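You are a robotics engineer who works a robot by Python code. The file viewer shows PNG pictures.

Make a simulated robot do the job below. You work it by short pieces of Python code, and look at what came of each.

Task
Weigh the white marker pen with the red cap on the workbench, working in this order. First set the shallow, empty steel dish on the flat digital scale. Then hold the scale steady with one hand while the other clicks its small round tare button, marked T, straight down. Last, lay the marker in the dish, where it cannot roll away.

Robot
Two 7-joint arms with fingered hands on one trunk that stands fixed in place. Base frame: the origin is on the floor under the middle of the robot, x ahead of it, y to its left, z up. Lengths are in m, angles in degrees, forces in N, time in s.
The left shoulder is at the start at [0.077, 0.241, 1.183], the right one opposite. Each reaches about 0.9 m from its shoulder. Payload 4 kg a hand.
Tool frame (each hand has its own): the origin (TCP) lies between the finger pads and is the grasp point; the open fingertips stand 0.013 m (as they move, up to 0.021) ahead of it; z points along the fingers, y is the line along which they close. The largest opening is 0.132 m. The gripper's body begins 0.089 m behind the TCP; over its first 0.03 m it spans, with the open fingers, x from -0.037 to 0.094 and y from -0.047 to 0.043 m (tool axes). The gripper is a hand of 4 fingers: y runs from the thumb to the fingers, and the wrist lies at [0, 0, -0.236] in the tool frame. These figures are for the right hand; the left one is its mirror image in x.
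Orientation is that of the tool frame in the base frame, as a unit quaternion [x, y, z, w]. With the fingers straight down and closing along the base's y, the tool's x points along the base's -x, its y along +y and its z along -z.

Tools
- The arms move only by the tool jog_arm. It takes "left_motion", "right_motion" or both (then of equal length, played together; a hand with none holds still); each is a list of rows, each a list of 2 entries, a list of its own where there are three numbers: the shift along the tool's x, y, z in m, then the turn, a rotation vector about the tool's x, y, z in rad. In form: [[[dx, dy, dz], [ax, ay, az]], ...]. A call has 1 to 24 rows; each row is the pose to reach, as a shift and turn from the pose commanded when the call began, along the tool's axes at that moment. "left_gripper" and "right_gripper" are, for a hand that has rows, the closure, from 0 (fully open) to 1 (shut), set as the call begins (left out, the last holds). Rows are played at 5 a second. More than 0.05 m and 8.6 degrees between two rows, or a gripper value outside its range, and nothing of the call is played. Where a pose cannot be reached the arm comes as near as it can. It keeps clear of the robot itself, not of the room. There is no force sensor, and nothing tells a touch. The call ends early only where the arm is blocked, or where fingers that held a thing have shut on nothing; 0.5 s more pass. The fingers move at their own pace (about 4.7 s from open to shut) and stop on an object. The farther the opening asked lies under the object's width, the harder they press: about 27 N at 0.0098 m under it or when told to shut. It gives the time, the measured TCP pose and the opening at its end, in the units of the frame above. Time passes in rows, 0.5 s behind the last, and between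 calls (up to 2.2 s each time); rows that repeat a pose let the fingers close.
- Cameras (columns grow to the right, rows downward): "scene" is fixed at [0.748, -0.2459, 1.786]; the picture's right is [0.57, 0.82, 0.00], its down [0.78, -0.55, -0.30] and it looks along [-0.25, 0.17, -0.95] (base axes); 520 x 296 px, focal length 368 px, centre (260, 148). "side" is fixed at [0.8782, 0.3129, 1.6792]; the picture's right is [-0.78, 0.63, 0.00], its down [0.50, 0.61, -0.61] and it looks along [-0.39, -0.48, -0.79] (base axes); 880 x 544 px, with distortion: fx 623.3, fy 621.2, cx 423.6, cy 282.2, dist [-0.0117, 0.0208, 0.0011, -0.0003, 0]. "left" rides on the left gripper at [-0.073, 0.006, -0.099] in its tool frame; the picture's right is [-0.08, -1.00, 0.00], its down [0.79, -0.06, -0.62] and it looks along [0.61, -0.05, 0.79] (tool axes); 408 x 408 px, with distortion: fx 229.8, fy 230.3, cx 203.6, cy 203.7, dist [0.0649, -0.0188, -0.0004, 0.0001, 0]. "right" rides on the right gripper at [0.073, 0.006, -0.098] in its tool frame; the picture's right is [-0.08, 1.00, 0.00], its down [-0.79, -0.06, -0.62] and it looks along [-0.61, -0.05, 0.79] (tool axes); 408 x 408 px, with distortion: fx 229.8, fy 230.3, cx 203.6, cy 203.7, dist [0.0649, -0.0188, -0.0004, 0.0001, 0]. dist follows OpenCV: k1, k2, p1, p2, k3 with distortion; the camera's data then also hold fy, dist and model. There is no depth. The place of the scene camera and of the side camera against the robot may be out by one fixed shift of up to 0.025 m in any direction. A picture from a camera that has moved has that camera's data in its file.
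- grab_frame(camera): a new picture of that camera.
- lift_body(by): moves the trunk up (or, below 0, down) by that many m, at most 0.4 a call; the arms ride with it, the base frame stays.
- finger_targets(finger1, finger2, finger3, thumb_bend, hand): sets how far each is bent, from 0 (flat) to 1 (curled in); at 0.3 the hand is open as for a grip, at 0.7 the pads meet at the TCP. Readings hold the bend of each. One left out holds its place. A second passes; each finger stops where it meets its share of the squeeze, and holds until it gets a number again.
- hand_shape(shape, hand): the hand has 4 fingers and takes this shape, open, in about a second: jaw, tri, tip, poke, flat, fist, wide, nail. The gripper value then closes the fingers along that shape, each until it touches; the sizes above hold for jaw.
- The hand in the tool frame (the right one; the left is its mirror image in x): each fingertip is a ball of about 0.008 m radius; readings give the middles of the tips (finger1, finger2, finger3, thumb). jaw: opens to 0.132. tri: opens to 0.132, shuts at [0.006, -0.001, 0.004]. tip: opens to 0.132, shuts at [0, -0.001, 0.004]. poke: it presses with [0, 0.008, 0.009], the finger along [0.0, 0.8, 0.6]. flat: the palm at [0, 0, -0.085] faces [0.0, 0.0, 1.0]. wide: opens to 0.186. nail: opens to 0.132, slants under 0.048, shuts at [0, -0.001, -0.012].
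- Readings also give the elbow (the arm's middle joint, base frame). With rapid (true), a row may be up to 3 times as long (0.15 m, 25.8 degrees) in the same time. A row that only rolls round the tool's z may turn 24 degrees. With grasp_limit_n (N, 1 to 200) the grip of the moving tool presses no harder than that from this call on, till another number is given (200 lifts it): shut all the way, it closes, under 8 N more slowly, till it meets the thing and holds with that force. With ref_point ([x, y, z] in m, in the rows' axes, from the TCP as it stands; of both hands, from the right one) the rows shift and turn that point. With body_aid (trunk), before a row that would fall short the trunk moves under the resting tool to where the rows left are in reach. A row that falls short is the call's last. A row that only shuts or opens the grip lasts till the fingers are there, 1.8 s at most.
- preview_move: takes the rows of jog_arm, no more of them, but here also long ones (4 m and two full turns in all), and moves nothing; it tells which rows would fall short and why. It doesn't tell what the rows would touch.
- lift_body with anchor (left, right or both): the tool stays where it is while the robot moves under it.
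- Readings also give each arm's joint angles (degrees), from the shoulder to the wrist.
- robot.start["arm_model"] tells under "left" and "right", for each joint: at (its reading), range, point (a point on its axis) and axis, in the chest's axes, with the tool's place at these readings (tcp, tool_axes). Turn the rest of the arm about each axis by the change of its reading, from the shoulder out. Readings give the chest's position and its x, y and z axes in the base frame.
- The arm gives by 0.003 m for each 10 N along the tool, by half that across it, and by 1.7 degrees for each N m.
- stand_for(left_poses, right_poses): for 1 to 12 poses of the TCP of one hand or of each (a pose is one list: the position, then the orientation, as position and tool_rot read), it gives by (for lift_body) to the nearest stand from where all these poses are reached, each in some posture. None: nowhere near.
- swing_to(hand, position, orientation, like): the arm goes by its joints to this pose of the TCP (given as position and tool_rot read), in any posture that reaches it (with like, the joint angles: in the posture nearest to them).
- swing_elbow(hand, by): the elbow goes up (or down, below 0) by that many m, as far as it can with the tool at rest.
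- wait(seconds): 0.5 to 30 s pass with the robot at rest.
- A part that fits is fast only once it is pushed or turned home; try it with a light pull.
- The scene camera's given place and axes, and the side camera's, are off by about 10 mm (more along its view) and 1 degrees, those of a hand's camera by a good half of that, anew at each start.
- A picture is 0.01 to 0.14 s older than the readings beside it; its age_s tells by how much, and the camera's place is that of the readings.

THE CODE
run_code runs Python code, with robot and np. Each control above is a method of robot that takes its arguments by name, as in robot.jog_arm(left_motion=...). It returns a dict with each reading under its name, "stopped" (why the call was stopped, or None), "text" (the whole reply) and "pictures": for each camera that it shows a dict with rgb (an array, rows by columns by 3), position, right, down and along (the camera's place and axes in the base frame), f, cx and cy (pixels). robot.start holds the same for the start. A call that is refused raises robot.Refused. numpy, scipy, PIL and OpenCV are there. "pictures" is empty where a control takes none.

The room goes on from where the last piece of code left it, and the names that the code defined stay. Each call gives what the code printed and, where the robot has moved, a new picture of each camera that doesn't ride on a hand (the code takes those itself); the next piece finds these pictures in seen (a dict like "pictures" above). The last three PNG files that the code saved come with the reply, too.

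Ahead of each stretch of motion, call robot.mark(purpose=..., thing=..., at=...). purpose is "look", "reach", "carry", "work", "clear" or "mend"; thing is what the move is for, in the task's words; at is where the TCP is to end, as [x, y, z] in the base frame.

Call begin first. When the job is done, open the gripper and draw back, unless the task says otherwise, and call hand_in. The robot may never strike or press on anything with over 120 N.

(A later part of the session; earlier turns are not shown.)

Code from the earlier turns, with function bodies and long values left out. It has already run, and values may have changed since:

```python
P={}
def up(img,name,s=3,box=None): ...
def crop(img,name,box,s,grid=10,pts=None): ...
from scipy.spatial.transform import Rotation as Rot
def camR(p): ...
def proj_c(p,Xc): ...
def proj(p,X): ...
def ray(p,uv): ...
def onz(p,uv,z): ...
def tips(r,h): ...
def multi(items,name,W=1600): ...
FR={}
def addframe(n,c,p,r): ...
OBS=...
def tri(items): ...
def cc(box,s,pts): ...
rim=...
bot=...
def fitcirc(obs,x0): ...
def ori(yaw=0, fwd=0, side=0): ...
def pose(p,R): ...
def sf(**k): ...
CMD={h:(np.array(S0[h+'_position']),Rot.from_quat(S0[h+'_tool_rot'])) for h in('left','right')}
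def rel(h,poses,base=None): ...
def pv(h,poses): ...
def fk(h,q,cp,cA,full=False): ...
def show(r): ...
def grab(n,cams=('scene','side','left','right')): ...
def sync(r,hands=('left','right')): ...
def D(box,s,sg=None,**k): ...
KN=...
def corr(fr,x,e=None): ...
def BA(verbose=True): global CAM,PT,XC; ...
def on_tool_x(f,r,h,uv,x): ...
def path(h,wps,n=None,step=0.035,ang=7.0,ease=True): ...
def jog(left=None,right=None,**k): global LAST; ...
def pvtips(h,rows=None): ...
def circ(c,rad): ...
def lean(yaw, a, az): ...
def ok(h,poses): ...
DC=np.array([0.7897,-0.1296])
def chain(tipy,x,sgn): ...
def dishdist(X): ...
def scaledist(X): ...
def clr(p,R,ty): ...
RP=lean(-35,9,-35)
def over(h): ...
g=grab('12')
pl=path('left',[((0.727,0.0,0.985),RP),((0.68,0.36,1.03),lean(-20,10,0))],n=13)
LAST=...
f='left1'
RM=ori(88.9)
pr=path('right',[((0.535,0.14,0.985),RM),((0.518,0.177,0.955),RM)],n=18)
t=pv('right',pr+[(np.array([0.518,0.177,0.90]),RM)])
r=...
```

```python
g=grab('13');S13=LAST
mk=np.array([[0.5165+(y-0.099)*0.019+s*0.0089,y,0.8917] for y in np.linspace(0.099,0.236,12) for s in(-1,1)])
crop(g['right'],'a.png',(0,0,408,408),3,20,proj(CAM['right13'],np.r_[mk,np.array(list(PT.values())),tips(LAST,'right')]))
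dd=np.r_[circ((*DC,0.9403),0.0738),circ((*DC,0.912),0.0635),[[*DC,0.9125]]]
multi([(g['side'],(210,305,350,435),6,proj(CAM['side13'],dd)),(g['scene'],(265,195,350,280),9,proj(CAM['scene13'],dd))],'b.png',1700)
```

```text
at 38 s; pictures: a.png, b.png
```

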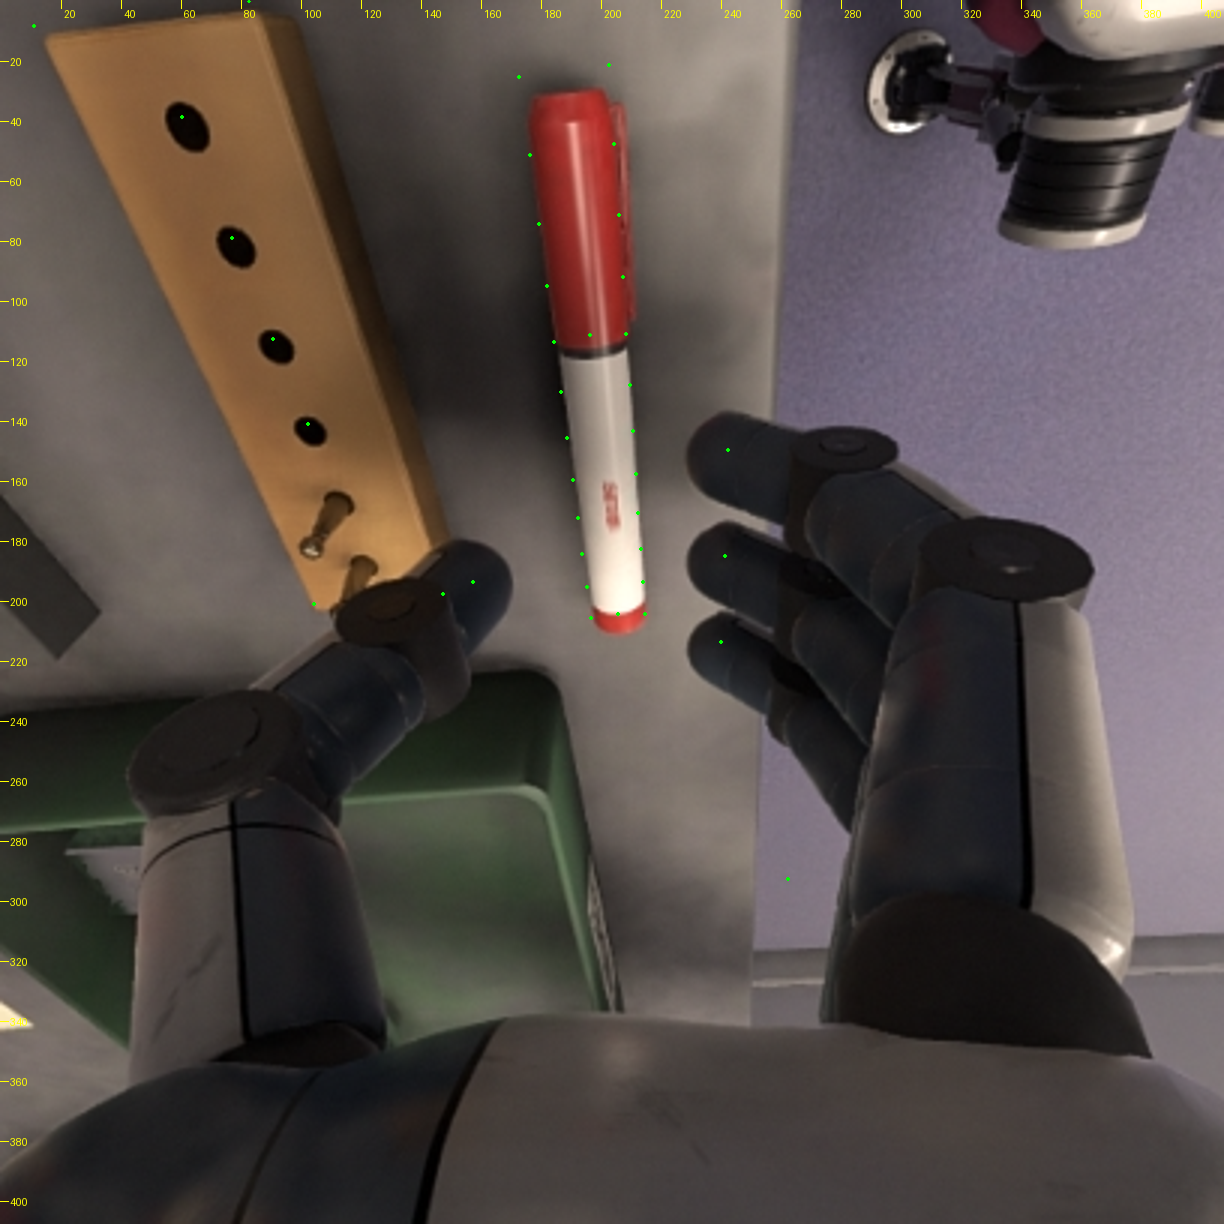

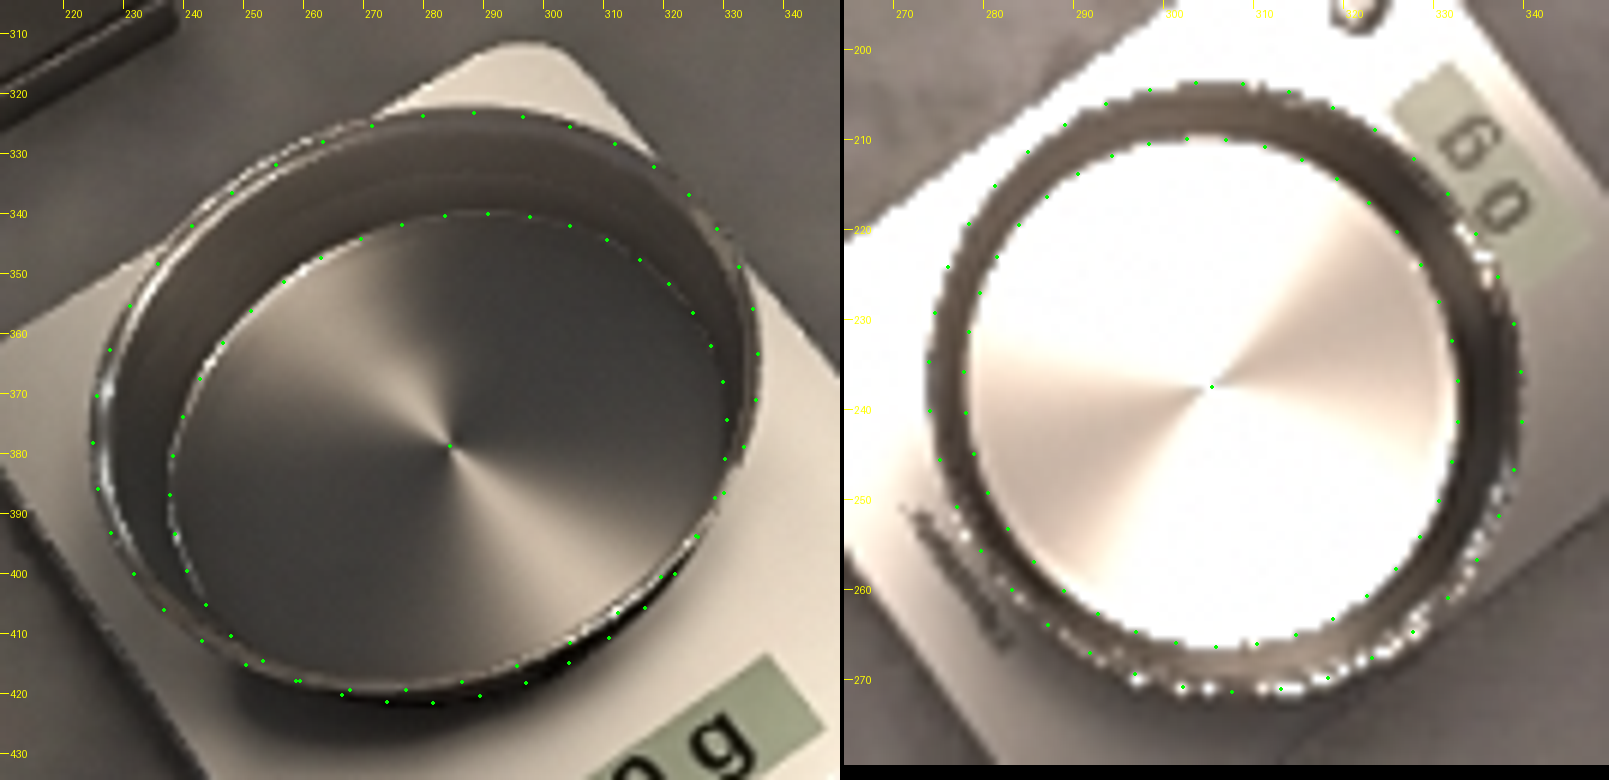

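```python
OBS['right13']=D((0,0),3,0.7,h1=(187.5,127),h2=(236,247),h3=(276,346),h4=(310,430),b2=(45,36),b1=(258,12),b4=(315,609),s3=(57,660))
T13=tips(S13,'right')
KN+=[('right13',T13[i],cc((0,0),3,[uv])[0],1.2) for i,uv in enumerate([(734,456),(729,562),(723,649),(470,583)])]
BA()
for z in(0.8917,0.8905):
    print(z,onz(CAM['right13'],cc((0,0),3,[(537,97),(603,91),(530,120),(610,118),(560,340),(628,337),(565,380),(629,375),(591,600),(644,597),(593,617),(645,614)]),z).round(4).tolist())
    print('top of end',onz(CAM['right13'],cc((0,0),3,[(620,633)]),z+0.008).round(4))
    print('L0',onz(CAM['left0'],cc((110,0),8,[(434,605),(431,706),(1148,700),(1140,765)]),z).round(4).tolist())
    print('L1',onz(CAM['left1'],cc((120,55),6,[(100,678),(88,790),(1005,765),(1000,862)]),z).round(4).tolist())
    print('side',onz(CAM['side0'],cc((400,340),5,[(694,272),(738,240),(1052,648),(1098,607)]),z).round(4).tolist())
print('dish',tri([(CAM['side0'],cc((210,305),6,[(451,446)])[0]),(CAM['scene0'],cc((265,195),9,[(1211-844,386)])[0]),(CAM['right9'],cc((150,250),6,[(356,128)])[0])]))
print('rim',fitcirc(rim,[.54,-.215,.92,.08]));print('bot',fitcirc(bot,[.54,-.215,.89,.06]))
```

```text
side0 rms 0.25 {}
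scene0 rms 0.28 {}
left0 rms 0.22 {}
right0 rms 0.25 {}
left1 rms 0.31 {'mj': (-0.8, 0.5)}
right1 rms 0.17 {}
left2 rms 0.26 {}
right2 rms 0.29 {}
left9 rms 0.31 {'b1': (0.2, 0.9)}
right13 rms 0.24 {}
side0 [-0.8 -1.2]; right13 [1.9 1.4]; 
cost 41.590860246917586
scene [-0.9  3.5 -4.9] [-0.36  0.56  0.78]
side [-0.4  3.3 -5.5] [-0.48  0.   -0.07]
left [ 7.2 -1.1 -4.6] [-0.47  0.35  0.16]
right [  2.6   1.6 -14.3] [0.01 0.11 0.33]
shift [ 0.0202 -0.002  -0.0044]
T [ 0.7348 -0.0343  0.9009] [0.6 0.6 1.1]
b1 [0.5686 0.085  0.9034] [0.4 0.4 0.8]
b2 [0.6075 0.085  0.903 ] [0.5 0.5 0.8]
b3 [0.5689 0.2133 0.9036] [0.6 0.5 0.8]
b4 [0.6074 0.213  0.9036] [0.5 0.5 0.8]
ball [ 0.7268 -0.3487  0.9449] [0.9 0.9 1.2]
d1 [ 0.7594 -0.0457  0.9009] [0.6 0.7 1. ]
d2 [ 0.7594 -0.0223  0.9007] [0.6 0.6 1. ]
d3 [ 0.8189 -0.0225  0.9008] [0.7 0.7 1. ]
d4 [ 0.8191 -0.0459  0.9007] [0.7 0.7 1. ]
dish [ 0.539  -0.216   0.8938] [0.6 0.6 1.1]
h1 [0.5883 0.0994 0.9038] [0.5 0.4 0.8]
h2 [0.5883 0.1193 0.9038] [0.5 0.4 0.8]
h3 [0.5883 0.1392 0.9038] [0.5 0.4 0.8]
h4 [0.5883 0.1591 0.9038] [0.5 0.4 0.8]
me [0.5191 0.2354 0.8918] [0.8 0.6 1.3]
mj [0.5175 0.1485 0.8916] [0.8 0.6 1.2]
s1 [0.7035 0.0739 0.9054] [0.7 0.7 1.6]
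s2 [0.7274 0.0766 0.9054] [0.6 0.7 1.6]
tc [ 0.47   -0.4955  0.8824] [1.  1.3 1.3]
0.8917 [[0.5229, 0.1011, 0.8917], [0.5097, 0.1015, 0.8917], [0.525, 0.1045, 0.8917], [0.5087, 0.1058, 0.8917], [0.5253, 0.1473, 0.8917], [0.5087, 0.1483, 0.8917], [0.5255, 0.157, 0.8917], [0.5092, 0.1574, 0.8917], [0.5273, 0.2271, 0.8917], [0.5104, 0.2277, 0.8917], [0.5275, 0.2341, 0.8917], [0.5106, 0.2346, 0.8917]]
top of end [[0.5189 0.2351 0.8997]]
L0 [[0.5272, 0.2358, 0.8917], [0.5104, 0.237, 0.8917], [0.5219, 0.1005, 0.8917], [0.5106, 0.0996, 0.8917]]
L1 [[0.5305, 0.2338, 0.8917], [0.506, 0.2394, 0.8917], [0.5273, 0.1047, 0.8917], [0.5052, 0.0971, 0.8917]]
side [[0.5233, 0.1012, 0.8917], [0.5065, 0.1019, 0.8917], [0.5283, 0.2357, 0.8917], [0.5105, 0.236, 0.8917]]
0.8905 [[0.523, 0.1011, 0.8905], [0.5097, 0.1015, 0.8905], [0.5251, 0.1046, 0.8905], [0.5087, 0.1059, 0.8905], [0.5254, 0.1476, 0.8905], [0.5087, 0.1486, 0.8905], [0.5256, 0.1574, 0.8905], [0.5092, 0.1578, 0.8905], [0.5275, 0.228, 0.8905], [0.5104, 0.2286, 0.8905], [0.5276, 0.235, 0.8905], [0.5106, 0.2355, 0.8905]]
top of end [[0.519  0.2361 0.8985]]
L0 [[0.527, 0.236, 0.8905], [0.5102, 0.2372, 0.8905], [0.5216, 0.1003, 0.8905], [0.5104, 0.0993, 0.8905]]
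L1 [[0.5292, 0.2342, 0.8905], [0.5045, 0.2399, 0.8905], [0.526, 0.104, 0.8905], [0.5037, 0.0964, 0.8905]]
side [[0.5227, 0.1009, 0.8905], [0.5059, 0.1016, 0.8905], [0.5277, 0.2356, 0.8905], [0.5099, 0.2358, 0.8905]]
dish [ 0.78957123 -0.1297414   0.91096761]
rim (array([ 0.5383, -0.216 ,  0.9218,  0.0739]), np.float64(0.0011))
bot (array([ 0.5388, -0.2157,  0.8933,  0.0635]), np.float64(0.0007))
at 38 s; pictures: none, as the robot has not moved
```

```python
J=on_tool_x('right13',S13,'right',cc((0,0),3,[(390,611),(205,750),(385,605),(203,745)]),0.0115);print(J)
print(on_tool_x('right13',S13,'right',cc((0,0),3,[(843,449),(1007,558)]),0.033))
print('peg',tri([(CAM['right13'],cc((0,0),3,[(312,546)])[0]),(CAM['left1'],cc((120,55),6,[(523,540)])[0])]))
p=np.array([0.5175,0.177,0.897])
for j in J[:2]:
    X=RM.apply([0,j[1],j[2]])+p;print(X,np.hypot(X[0]-0.5688,X[2]-0.9036))
```

```text
[[ 0.0115 -0.0349 -0.019 ]
 [ 0.0115 -0.0528 -0.0478]
 [ 0.0115 -0.0363 -0.0172]
 [ 0.0115 -0.0535 -0.0469]]
[[ 0.033   0.0392 -0.0155]
 [ 0.033   0.0493 -0.0461]]
peg [0.58820437 0.17910089 0.92541936]
[0.55239357 0.17633001 0.916     ] 0.02056528627046551
[0.57029027 0.17598638 0.9448    ] 0.04122694390178289
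at 38 s; pictures: none, as the robot has not moved
```

```python
r=jog(right=path('right',[((0.5177,0.1775,0.897),RM)],n=6))
print(tips(r,'right').round(4))
r=jog(right=[CMD['right']],right_gripper=1.0,grasp_limit_n=8);show(r);print(tips(r,'right').round(4))
g=grab('14');S14=LAST
crop(g['right'],'a.png',(0,0,408,408),3,20)
```

```text
right err mm [ 0.1  0.3 -1.1] deg [ 0.08 -0.08  0.13]
stopped None []
[[0.4917 0.1549 0.8904]
 [0.4924 0.1778 0.891 ]
 [0.4933 0.2006 0.8909]
 [0.5439 0.1775 0.893 ]]
right err mm [ 0.   0.3 -1. ] deg [ 0.24 -0.08  0.13]
stopped None []
stopped None t 41.9
left [0.6798, 0.3592, 1.0309] [0.175, 0.981, 0.016, 0.087] open 0.0002 poke [0.81, 0.8, 0.81, 0.34] q [162.9, 52.8, 77.5, 84.7, -74.1, -101.8, 101.5] elbow [0.3783, 0.4949, 1.1429]
   tips [[-0.0229, 0.0108, -0.0331], [0.0004, 0.0111, -0.0334], [0.0226, 0.0107, -0.0328], [-0.0001, 0.0003, 0.0043]]
right [0.5177, 0.1778, 0.896] [-0.701, 0.713, 0.001, 0.002] open 0.0118 wide [0.67, 0.67, 0.68, 0.65] q [150.0, -12.0, 86.1, 80.1, 116.4, 85.4, 91.2] elbow [0.4902, -0.1415, 1.1445]
   tips [[0.0227, 0.0128, 0.005], [-0.0003, 0.0111, 0.0061], [-0.0235, 0.0123, 0.0051], [-0.0004, -0.0163, 0.0031]]
chest [0.1769, 0.0001, 1.0139] [0.8256, 0.0, -0.5642] [-0.026, 0.325]
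[[0.5045 0.1553 0.8909]
 [0.5066 0.1783 0.8899]
 [0.5058 0.2015 0.891 ]
 [0.534  0.1779 0.8929]]
at 42 s; pictures: scene, side, a.png
```

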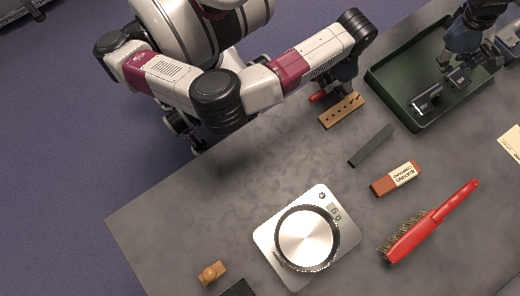

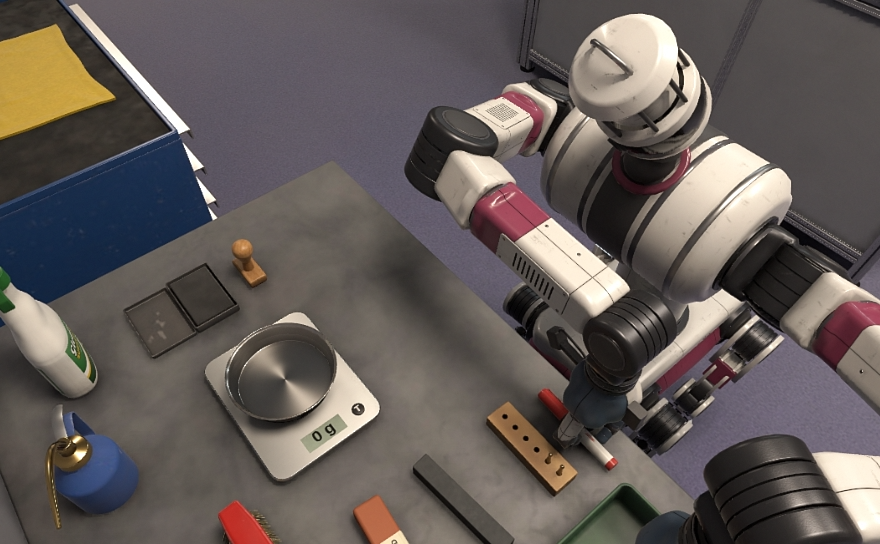

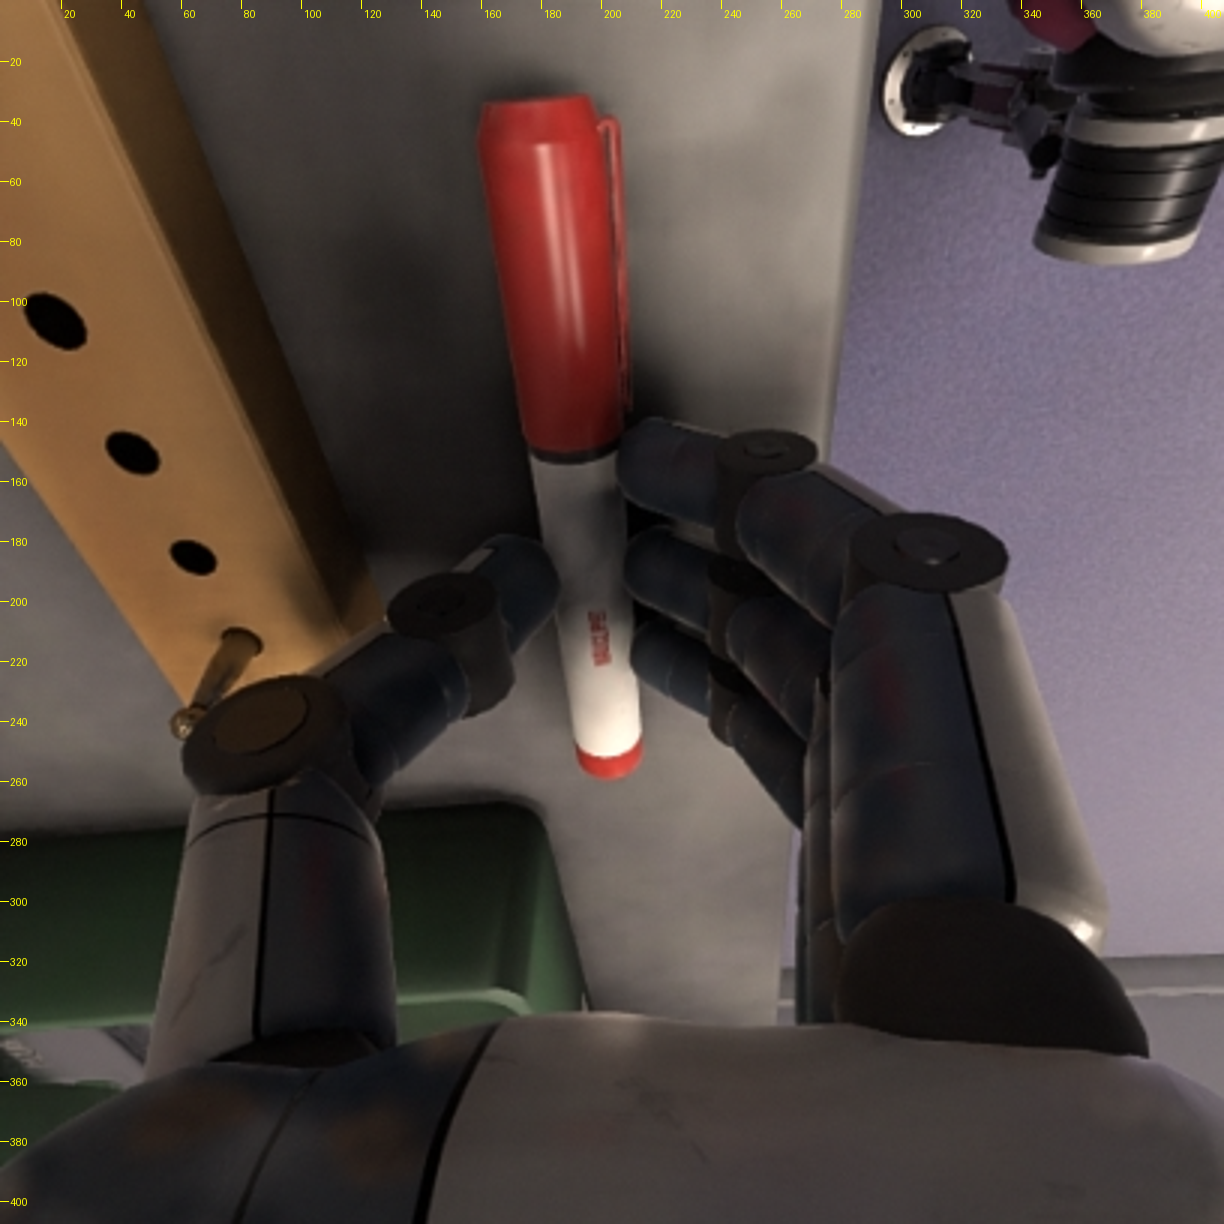

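```python
g14=g
robot.mark(purpose='carry',thing='white marker pen with the red cap',at=[0.788,-0.1203,0.934])
r=jog(right=path('right',[((0.5177,0.176,0.93),RM),((0.528,0.162,0.968),RM)],n=7));show(r)
g=grab('15',('right',));multi([(g14['right'],(100,0,320,300),3,None),(g['right'],(100,0,320,300),3,None)],'a.png')
```

```text
right err mm [ 0.2  0.6 -0.8] deg [ 0.24 -0.08  0.13]
stopped None []
stopped None t 43.6
left [0.6798, 0.3592, 1.0309] [0.175, 0.981, 0.016, 0.087] open 0.0002 poke [0.81, 0.8, 0.81, 0.34] q [162.9, 52.8, 77.5, 84.7, -74.1, -101.8, 101.5] elbow [0.3783, 0.4949, 1.1429]
   tips [[-0.0229, 0.0108, -0.0331], [0.0004, 0.0111, -0.0334], [0.0226, 0.0107, -0.0328], [-0.0001, 0.0003, 0.0043]]
right [0.5282, 0.1626, 0.9672] [-0.701, 0.713, 0.001, 0.002] open 0.0116 wide [0.67, 0.67, 0.68, 0.65] q [154.9, -10.1, 90.5, 75.0, 120.3, 92.8, 87.0] elbow [0.4818, -0.1501, 1.1747]
   tips [[0.0227, 0.0128, 0.005], [-0.0003, 0.0111, 0.0061], [-0.0235, 0.0123, 0.0051], [0.0006, -0.0163, 0.0044]]
chest [0.1769, 0.0001, 1.0139] [0.8257, 0.0, -0.5641] [-0.026, 0.325]
at 44 s; pictures: scene, side, a.png
```

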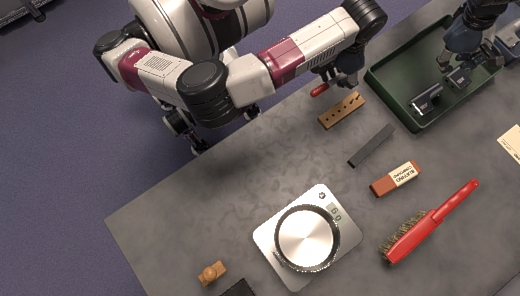

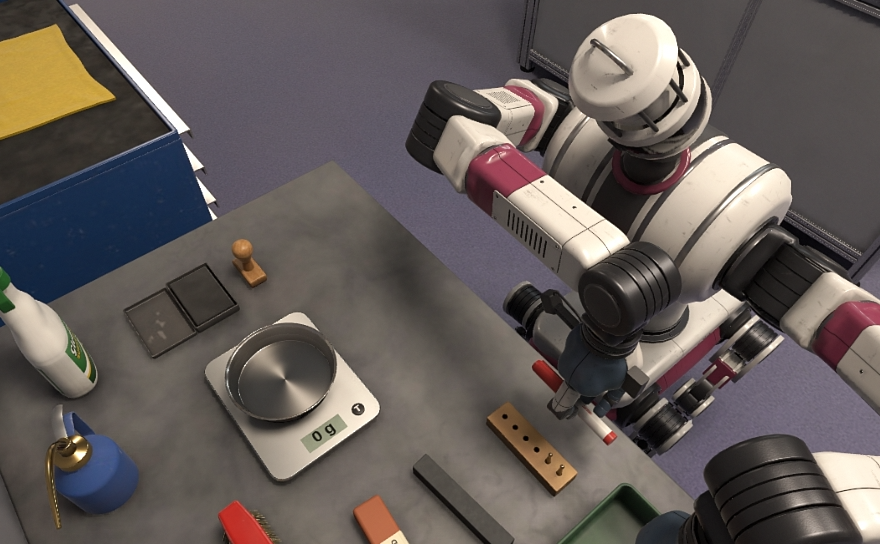

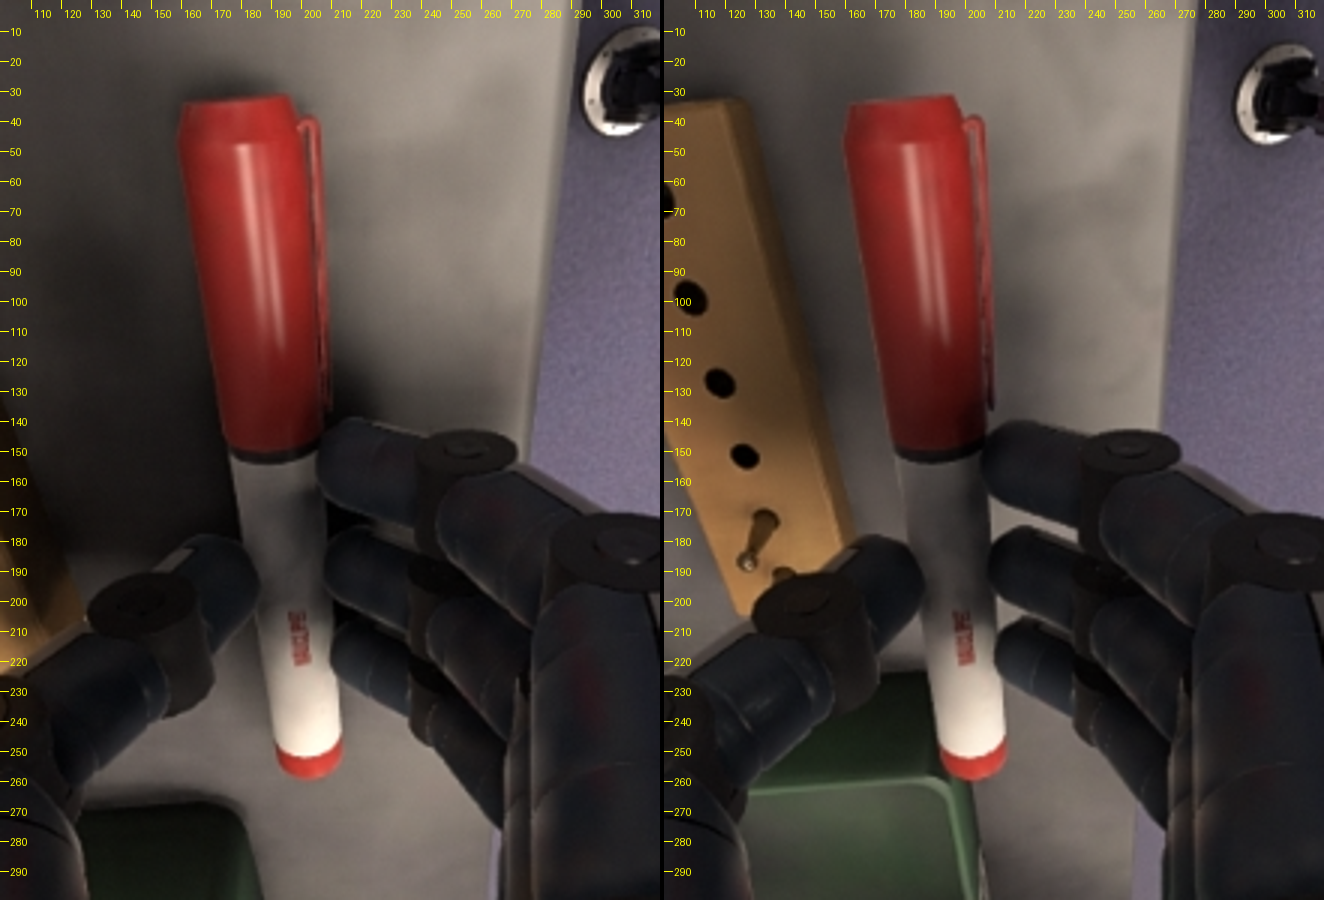

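```python
pr=path('right',[((0.66,0.02,0.99),RM),((0.778,-0.109,0.982),RM),((0.7878,-0.1202,0.956),RM)],n=16)
t=pv('right',pr);print(t)
if t.startswith('every'):
    r=jog(right=pr);show(r)
    g=grab('16');S16=LAST
    DC=np.array([0.7896,-0.1297])
    dd=np.r_[circ((*DC,0.940),0.0738),circ((*DC,0.9115),0.0635),[[*DC,0.9115]]]
    crop(g['right'],'a.png',(0,0,408,408),3,20,proj(CAM['right16'],dd));crop(g['side'],'b.png',(200,290,360,450),6)
```

```text
every row is in reach
right fingertips at the last pose, as now bent (base frame): [[0.774, -0.143, 0.951], [0.775, -0.12, 0.95], [0.776, -0.097, 0.951], [0.804, -0.12, 0.952]]
right err mm [-0.8 -0.1 -0.2] deg [ 0.08 -0.08  0.13]
stopped None []
stopped None t 47.3
left [0.6797, 0.3592, 1.0311] [0.175, 0.981, 0.016, 0.087] open 0.0002 poke [0.81, 0.8, 0.81, 0.34] q [162.9, 52.8, 77.4, 84.7, -74.1, -101.8, 101.5] elbow [0.3766, 0.4979, 1.1437]
   tips [[-0.0229, 0.0108, -0.0331], [0.0004, 0.0111, -0.0334], [0.0226, 0.0107, -0.0328], [-0.0001, 0.0003, 0.0043]]
right [0.787, -0.1203, 0.9558] [-0.701, 0.713, 0.0, 0.001] open 0.0116 wide [0.67, 0.67, 0.68, 0.65] q [145.2, 9.9, 81.3, 43.9, 108.0, 101.3, 35.2] elbow [0.5159, -0.2712, 1.1222]
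   tips [[0.0227, 0.0128, 0.005], [-0.0003, 0.0111, 0.0061], [-0.0235, 0.0123, 0.0051], [0.0006, -0.0163, 0.0044]]
chest [0.1768, 0.0001, 1.0139] [0.8258, 0.0, -0.564] [-0.026, 0.325]
at 47 s; pictures: scene, side, a.png, b.png
```

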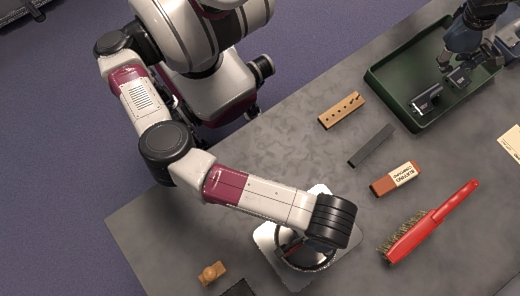

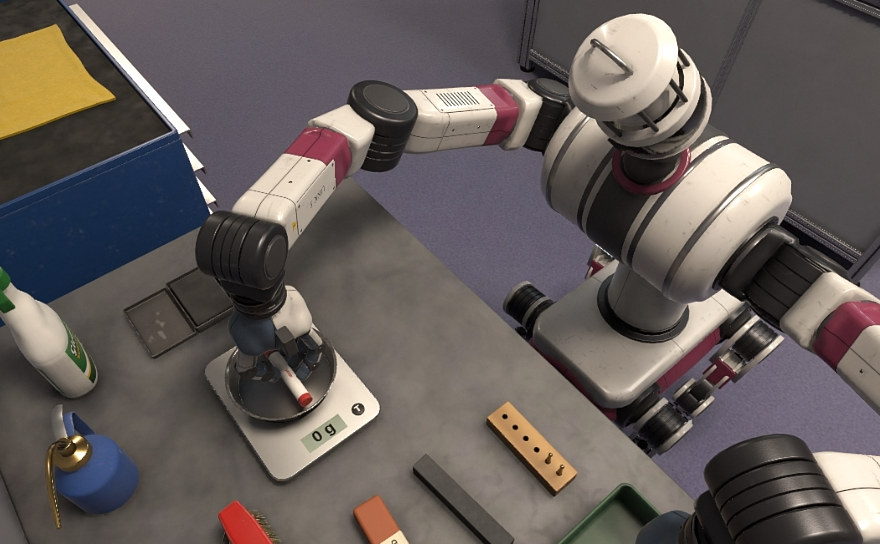

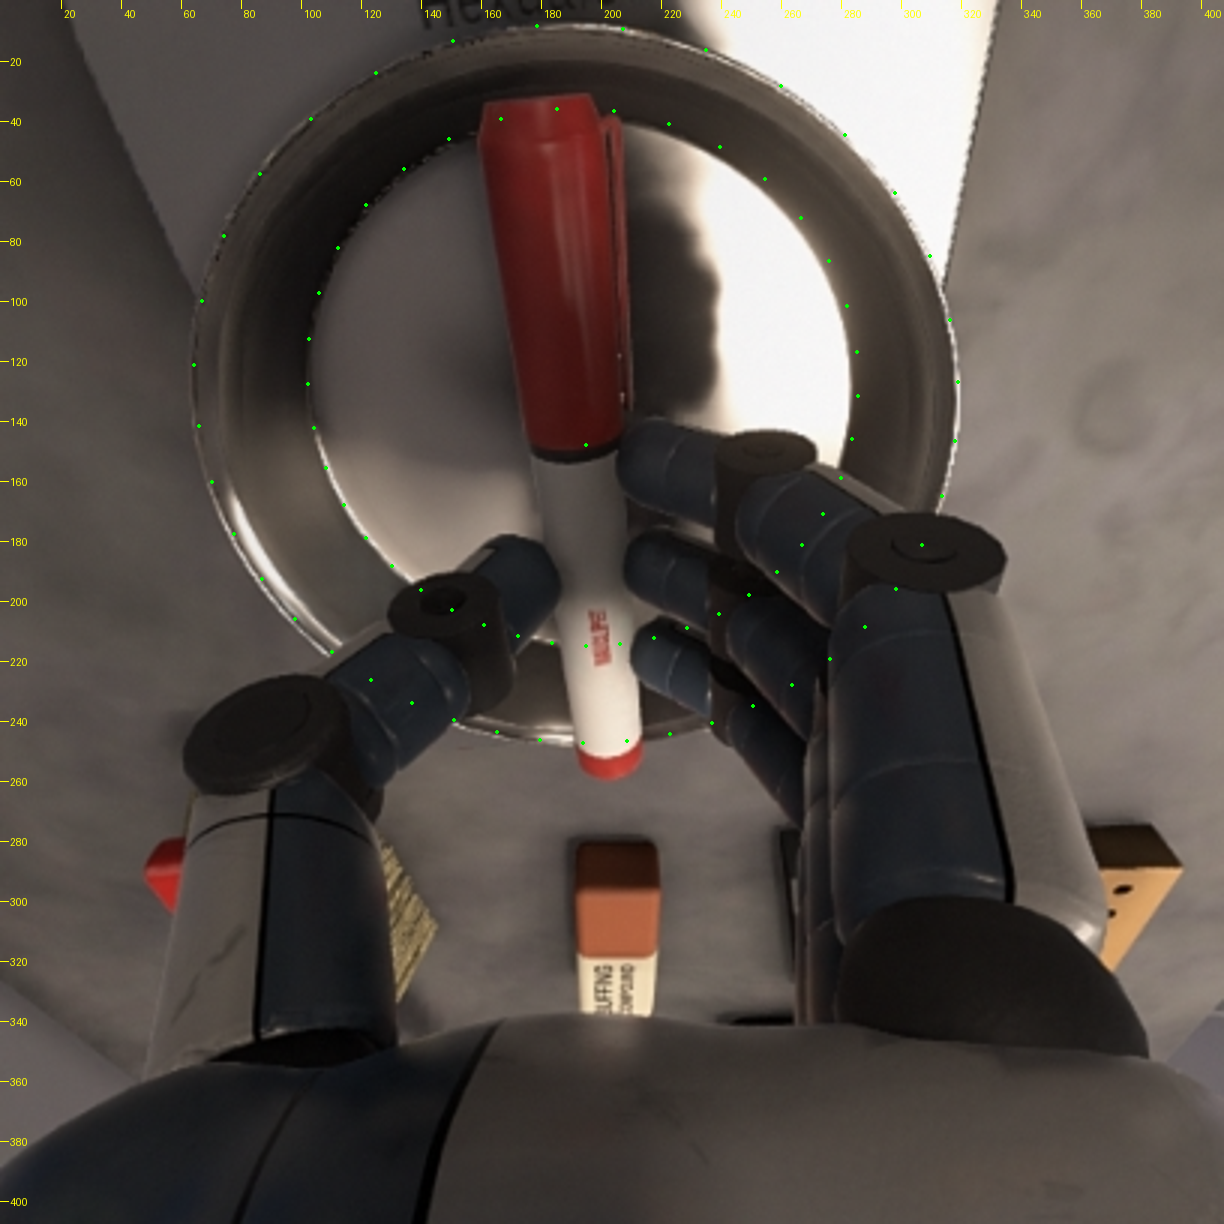

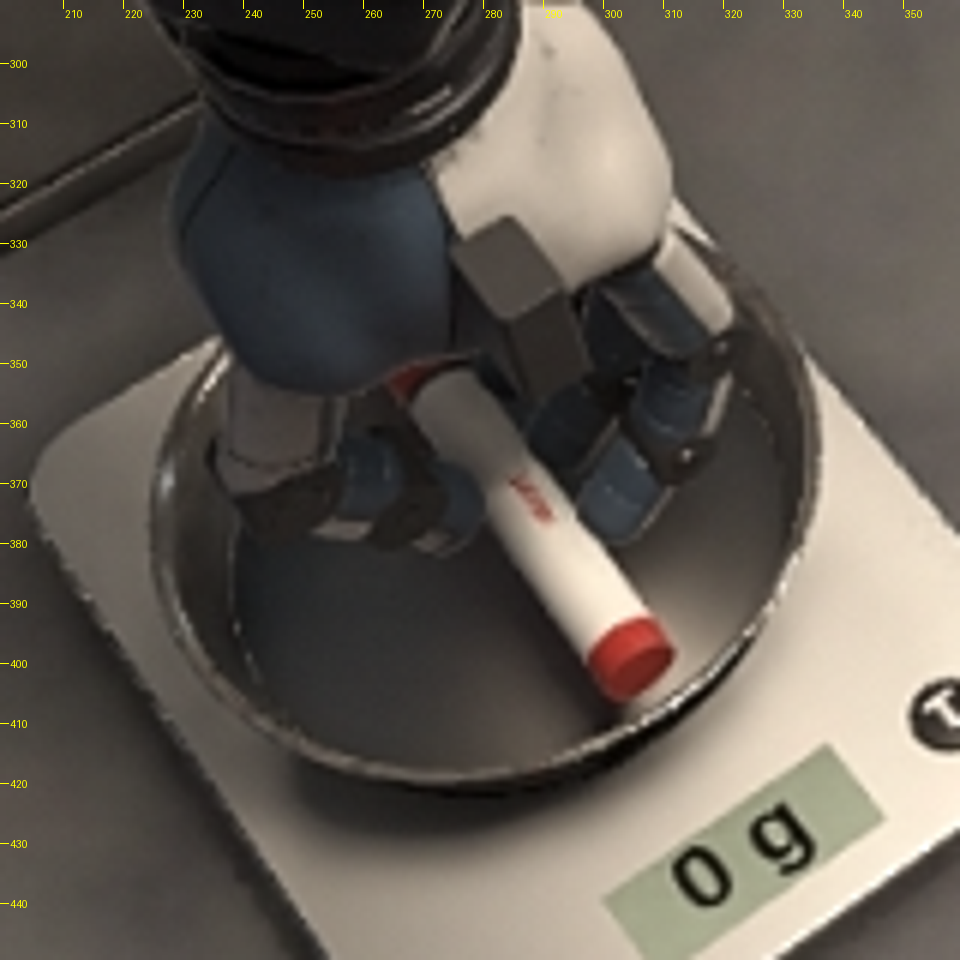

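```python
c=CAM['right16']
rim16=cc((0,0),3,[(580,25),(706,48),(845,135),(930,256),(958,382),(942,496),(455,721),(545,740),(332,655),(258,582),(192,365),(258,174),(376,72),(690,727)])
bot16=cc((0,0),3,[(313,380),(325,290),(370,205),(450,143),(640,126),(720,153),(797,222),(840,310),(850,395),(843,450),(345,503),(400,572),(545,638)])
s0=cc((210,305),6,[(97,396),(160,262),(278,162),(474,110),(654,165),(757,354),(700,530),(575,643),(405,690),(245,663),(130,575)])
b0=cc((210,305),6,[(172,495),(205,370),(310,265),(487,211),(640,259),(712,346),(190,570)])
print('rim',fitcirc({'right16':rim16,'side0':s0},[.79,-.13,.94,.074]));print('floor',fitcirc({'right16':bot16,'side0':b0},[.79,-.13,.91,.063]))
zc=0.951
print('cap end',onz(c,cc((0,0),3,[(484,104),(590,95)]),zc).mean(0),'tail',onz(c,cc((0,0),3,[(577,759),(643,756)]),zc).mean(0))
print('tail tri',tri([(c,cc((0,0),3,[(610,757)])[0]),(CAM['side0'],cc((200,290),6,[(643,673)])[0])]))
print('tail top tri',tri([(c,cc((0,0),3,[(610,778)])[0]),(CAM['side0'],cc((200,290),6,[(640,649)])[0])]))
```

```text
rim (array([ 0.7899, -0.1297,  0.9399,  0.074 ]), np.float64(0.0004))
floor (array([ 0.7897, -0.1302,  0.9123,  0.0624]), np.float64(0.0006))
cap end [ 0.78702665 -0.19604949  0.951     ] tail [ 0.79063591 -0.0625315   0.951     ]
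tail tri [ 0.79056015 -0.0613466   0.949878  ]
tail top tri [ 0.78984738 -0.0625658   0.95763579]
at 47 s; pictures: none, as the robot has not moved
```

```python
r=jog(right=[(np.array([0.7888,-0.1208,z]),RM) for z in(0.950,0.943,0.938,0.935)]);show(r)
g=grab('17');multi([(FR['right16']['p']['rgb'],(40,0,340,300),3,None),(g['right'],(40,0,340,300),3,None)],'a.png',1900);crop(g['side'],'b.png',(200,290,380,470),5)
```

```text
right err mm [-1.1  0.2  7.9] deg [ 0.16 -0.49 -0.03]
stopped None []
stopped None t 48.4
left [0.6794, 0.3598, 1.0316] [0.175, 0.981, 0.016, 0.087] open 0.0002 poke [0.81, 0.8, 0.81, 0.34] q [162.7, 52.8, 77.3, 84.7, -74.1, -101.7, 101.5] elbow [0.3766, 0.4979, 1.1437]
   tips [[-0.0229, 0.0108, -0.0331], [0.0004, 0.0111, -0.0334], [0.0226, 0.0107, -0.0328], [-0.0001, 0.0003, 0.0043]]
right [0.7877, -0.1206, 0.9429] [-0.7, 0.714, -0.002, 0.004] open 0.0118 wide [0.68, 0.68, 0.68, 0.65] q [144.0, 11.1, 81.0, 46.4, 107.6, 99.3, 36.3] elbow [0.5213, -0.2789, 1.1138]
   tips [[0.0226, 0.0124, 0.0046], [-0.0003, 0.0111, 0.0061], [-0.0235, 0.0123, 0.0051], [-0.0002, -0.0169, 0.0031]]
chest [0.1747, 0.0008, 1.0155] [0.8273, -0.0001, -0.5617] [-0.026, 0.325]
at 48 s; pictures: scene, side, a.png, b.png
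```

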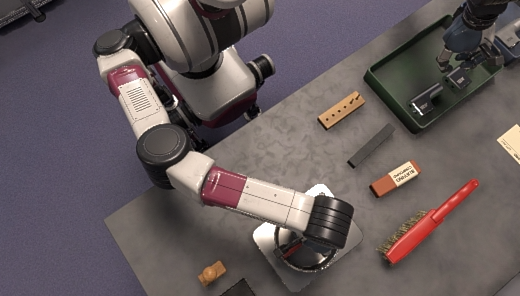

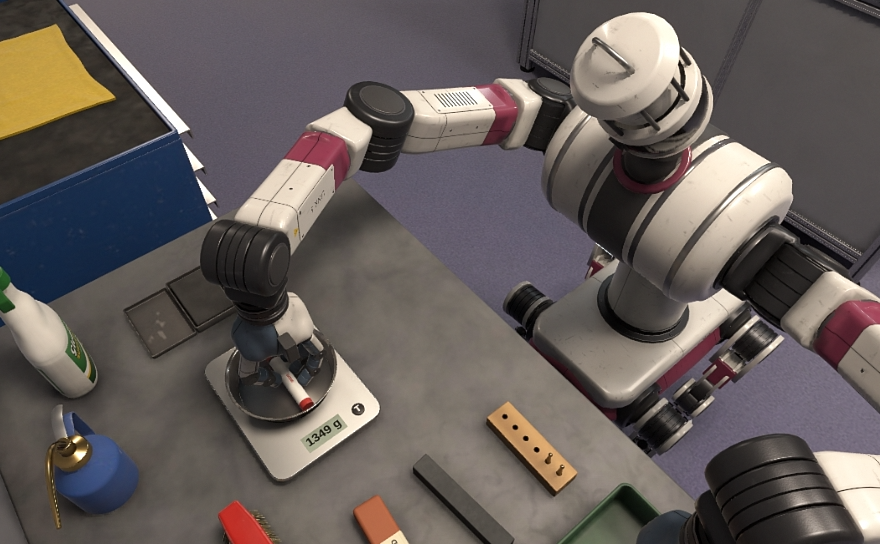

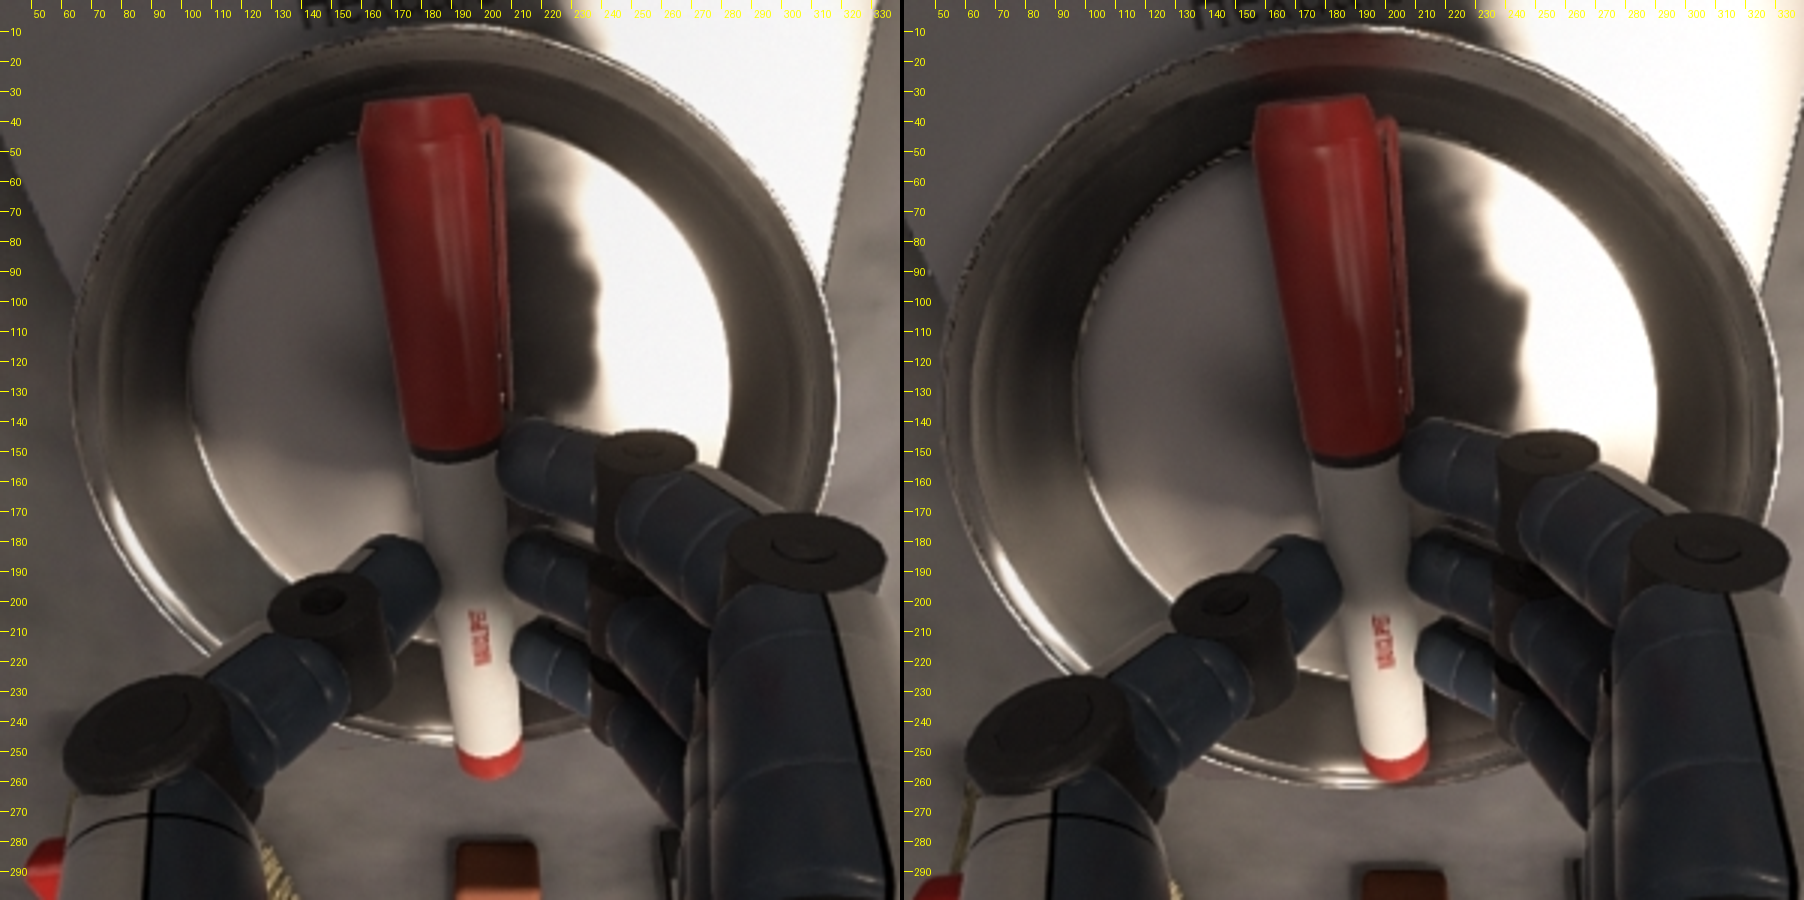

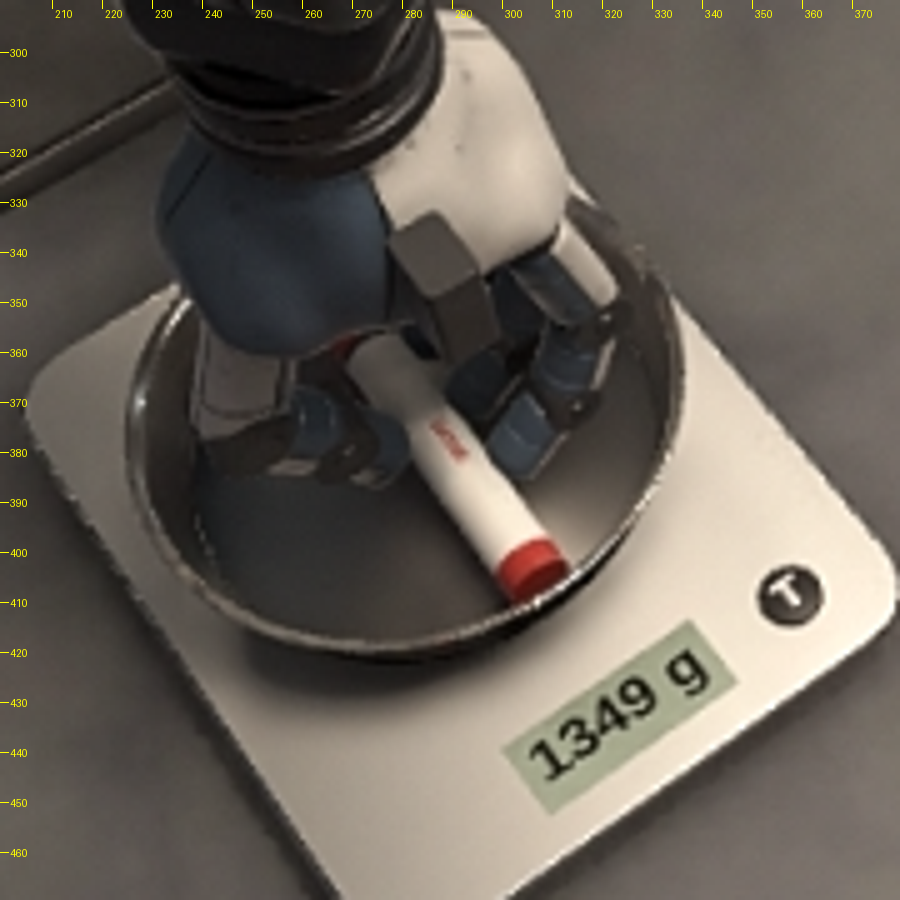

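```python
B0=np.array([0.7888,-0.1206,0.9438]);off=np.array([0,-0.0092,-0.0126])
def tilt(a,dz=0):
    t=np.radians(a);Rx=Rot.from_euler('x',t)
    ref=B0+off+[0,-0.33*0.067*np.sin(t),-0.067*(1-np.cos(t))/0.33+dz]
    return (ref-Rx.apply(off),Rx*RM)
pr=[tilt(0.5,0.001),tilt(3,0.001),tilt(6,0.001),tilt(8.5,0.0005),tilt(10.5)]
robot.mark(purpose='carry',thing='white marker pen with the red cap',at=pr[-1][0].tolist())
r=jog(right=pr);show(r)
g=grab('18');multi([(FR['right17']['p']['rgb'],(40,0,340,300),3,None),(g['right'],(40,0,340,300),3,None)],'a.png',1900);crop(g['side'],'b.png',(200,290,380,470),5)
```

```text
right err mm [-0.8  0.7  2.9] deg [-0.12 -0.44  0.16]
stopped None []
stopped None t 49.8
left [0.6805, 0.3604, 1.0316] [0.175, 0.981, 0.016, 0.087] open 0.0002 poke [0.81, 0.8, 0.81, 0.34] q [162.9, 52.8, 77.4, 84.7, -74.1, -101.8, 101.5] elbow [0.3766, 0.4979, 1.1437]
   tips [[-0.0229, 0.0108, -0.0331], [0.0004, 0.0111, -0.0334], [0.0226, 0.0107, -0.0328], [-0.0001, 0.0003, 0.0043]]
right [0.788, -0.1264, 0.9448] [-0.699, 0.71, 0.062, 0.066] open 0.0112 wide [0.67, 0.67, 0.68, 0.65] q [142.6, 17.4, 85.1, 50.6, 111.6, 95.3, 35.8] elbow [0.5142, -0.3164, 1.1056]
   tips [[0.0226, 0.0124, 0.0046], [-0.0003, 0.0111, 0.0061], [-0.0233, 0.0106, 0.0045], [-0.0002, -0.0169, 0.0031]]
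chest [0.1765, 0.0008, 1.0141] [0.826, -0.0003, -0.5637] [-0.026, 0.325]
at 50 s; pictures: scene, side, a.png, b.png
```

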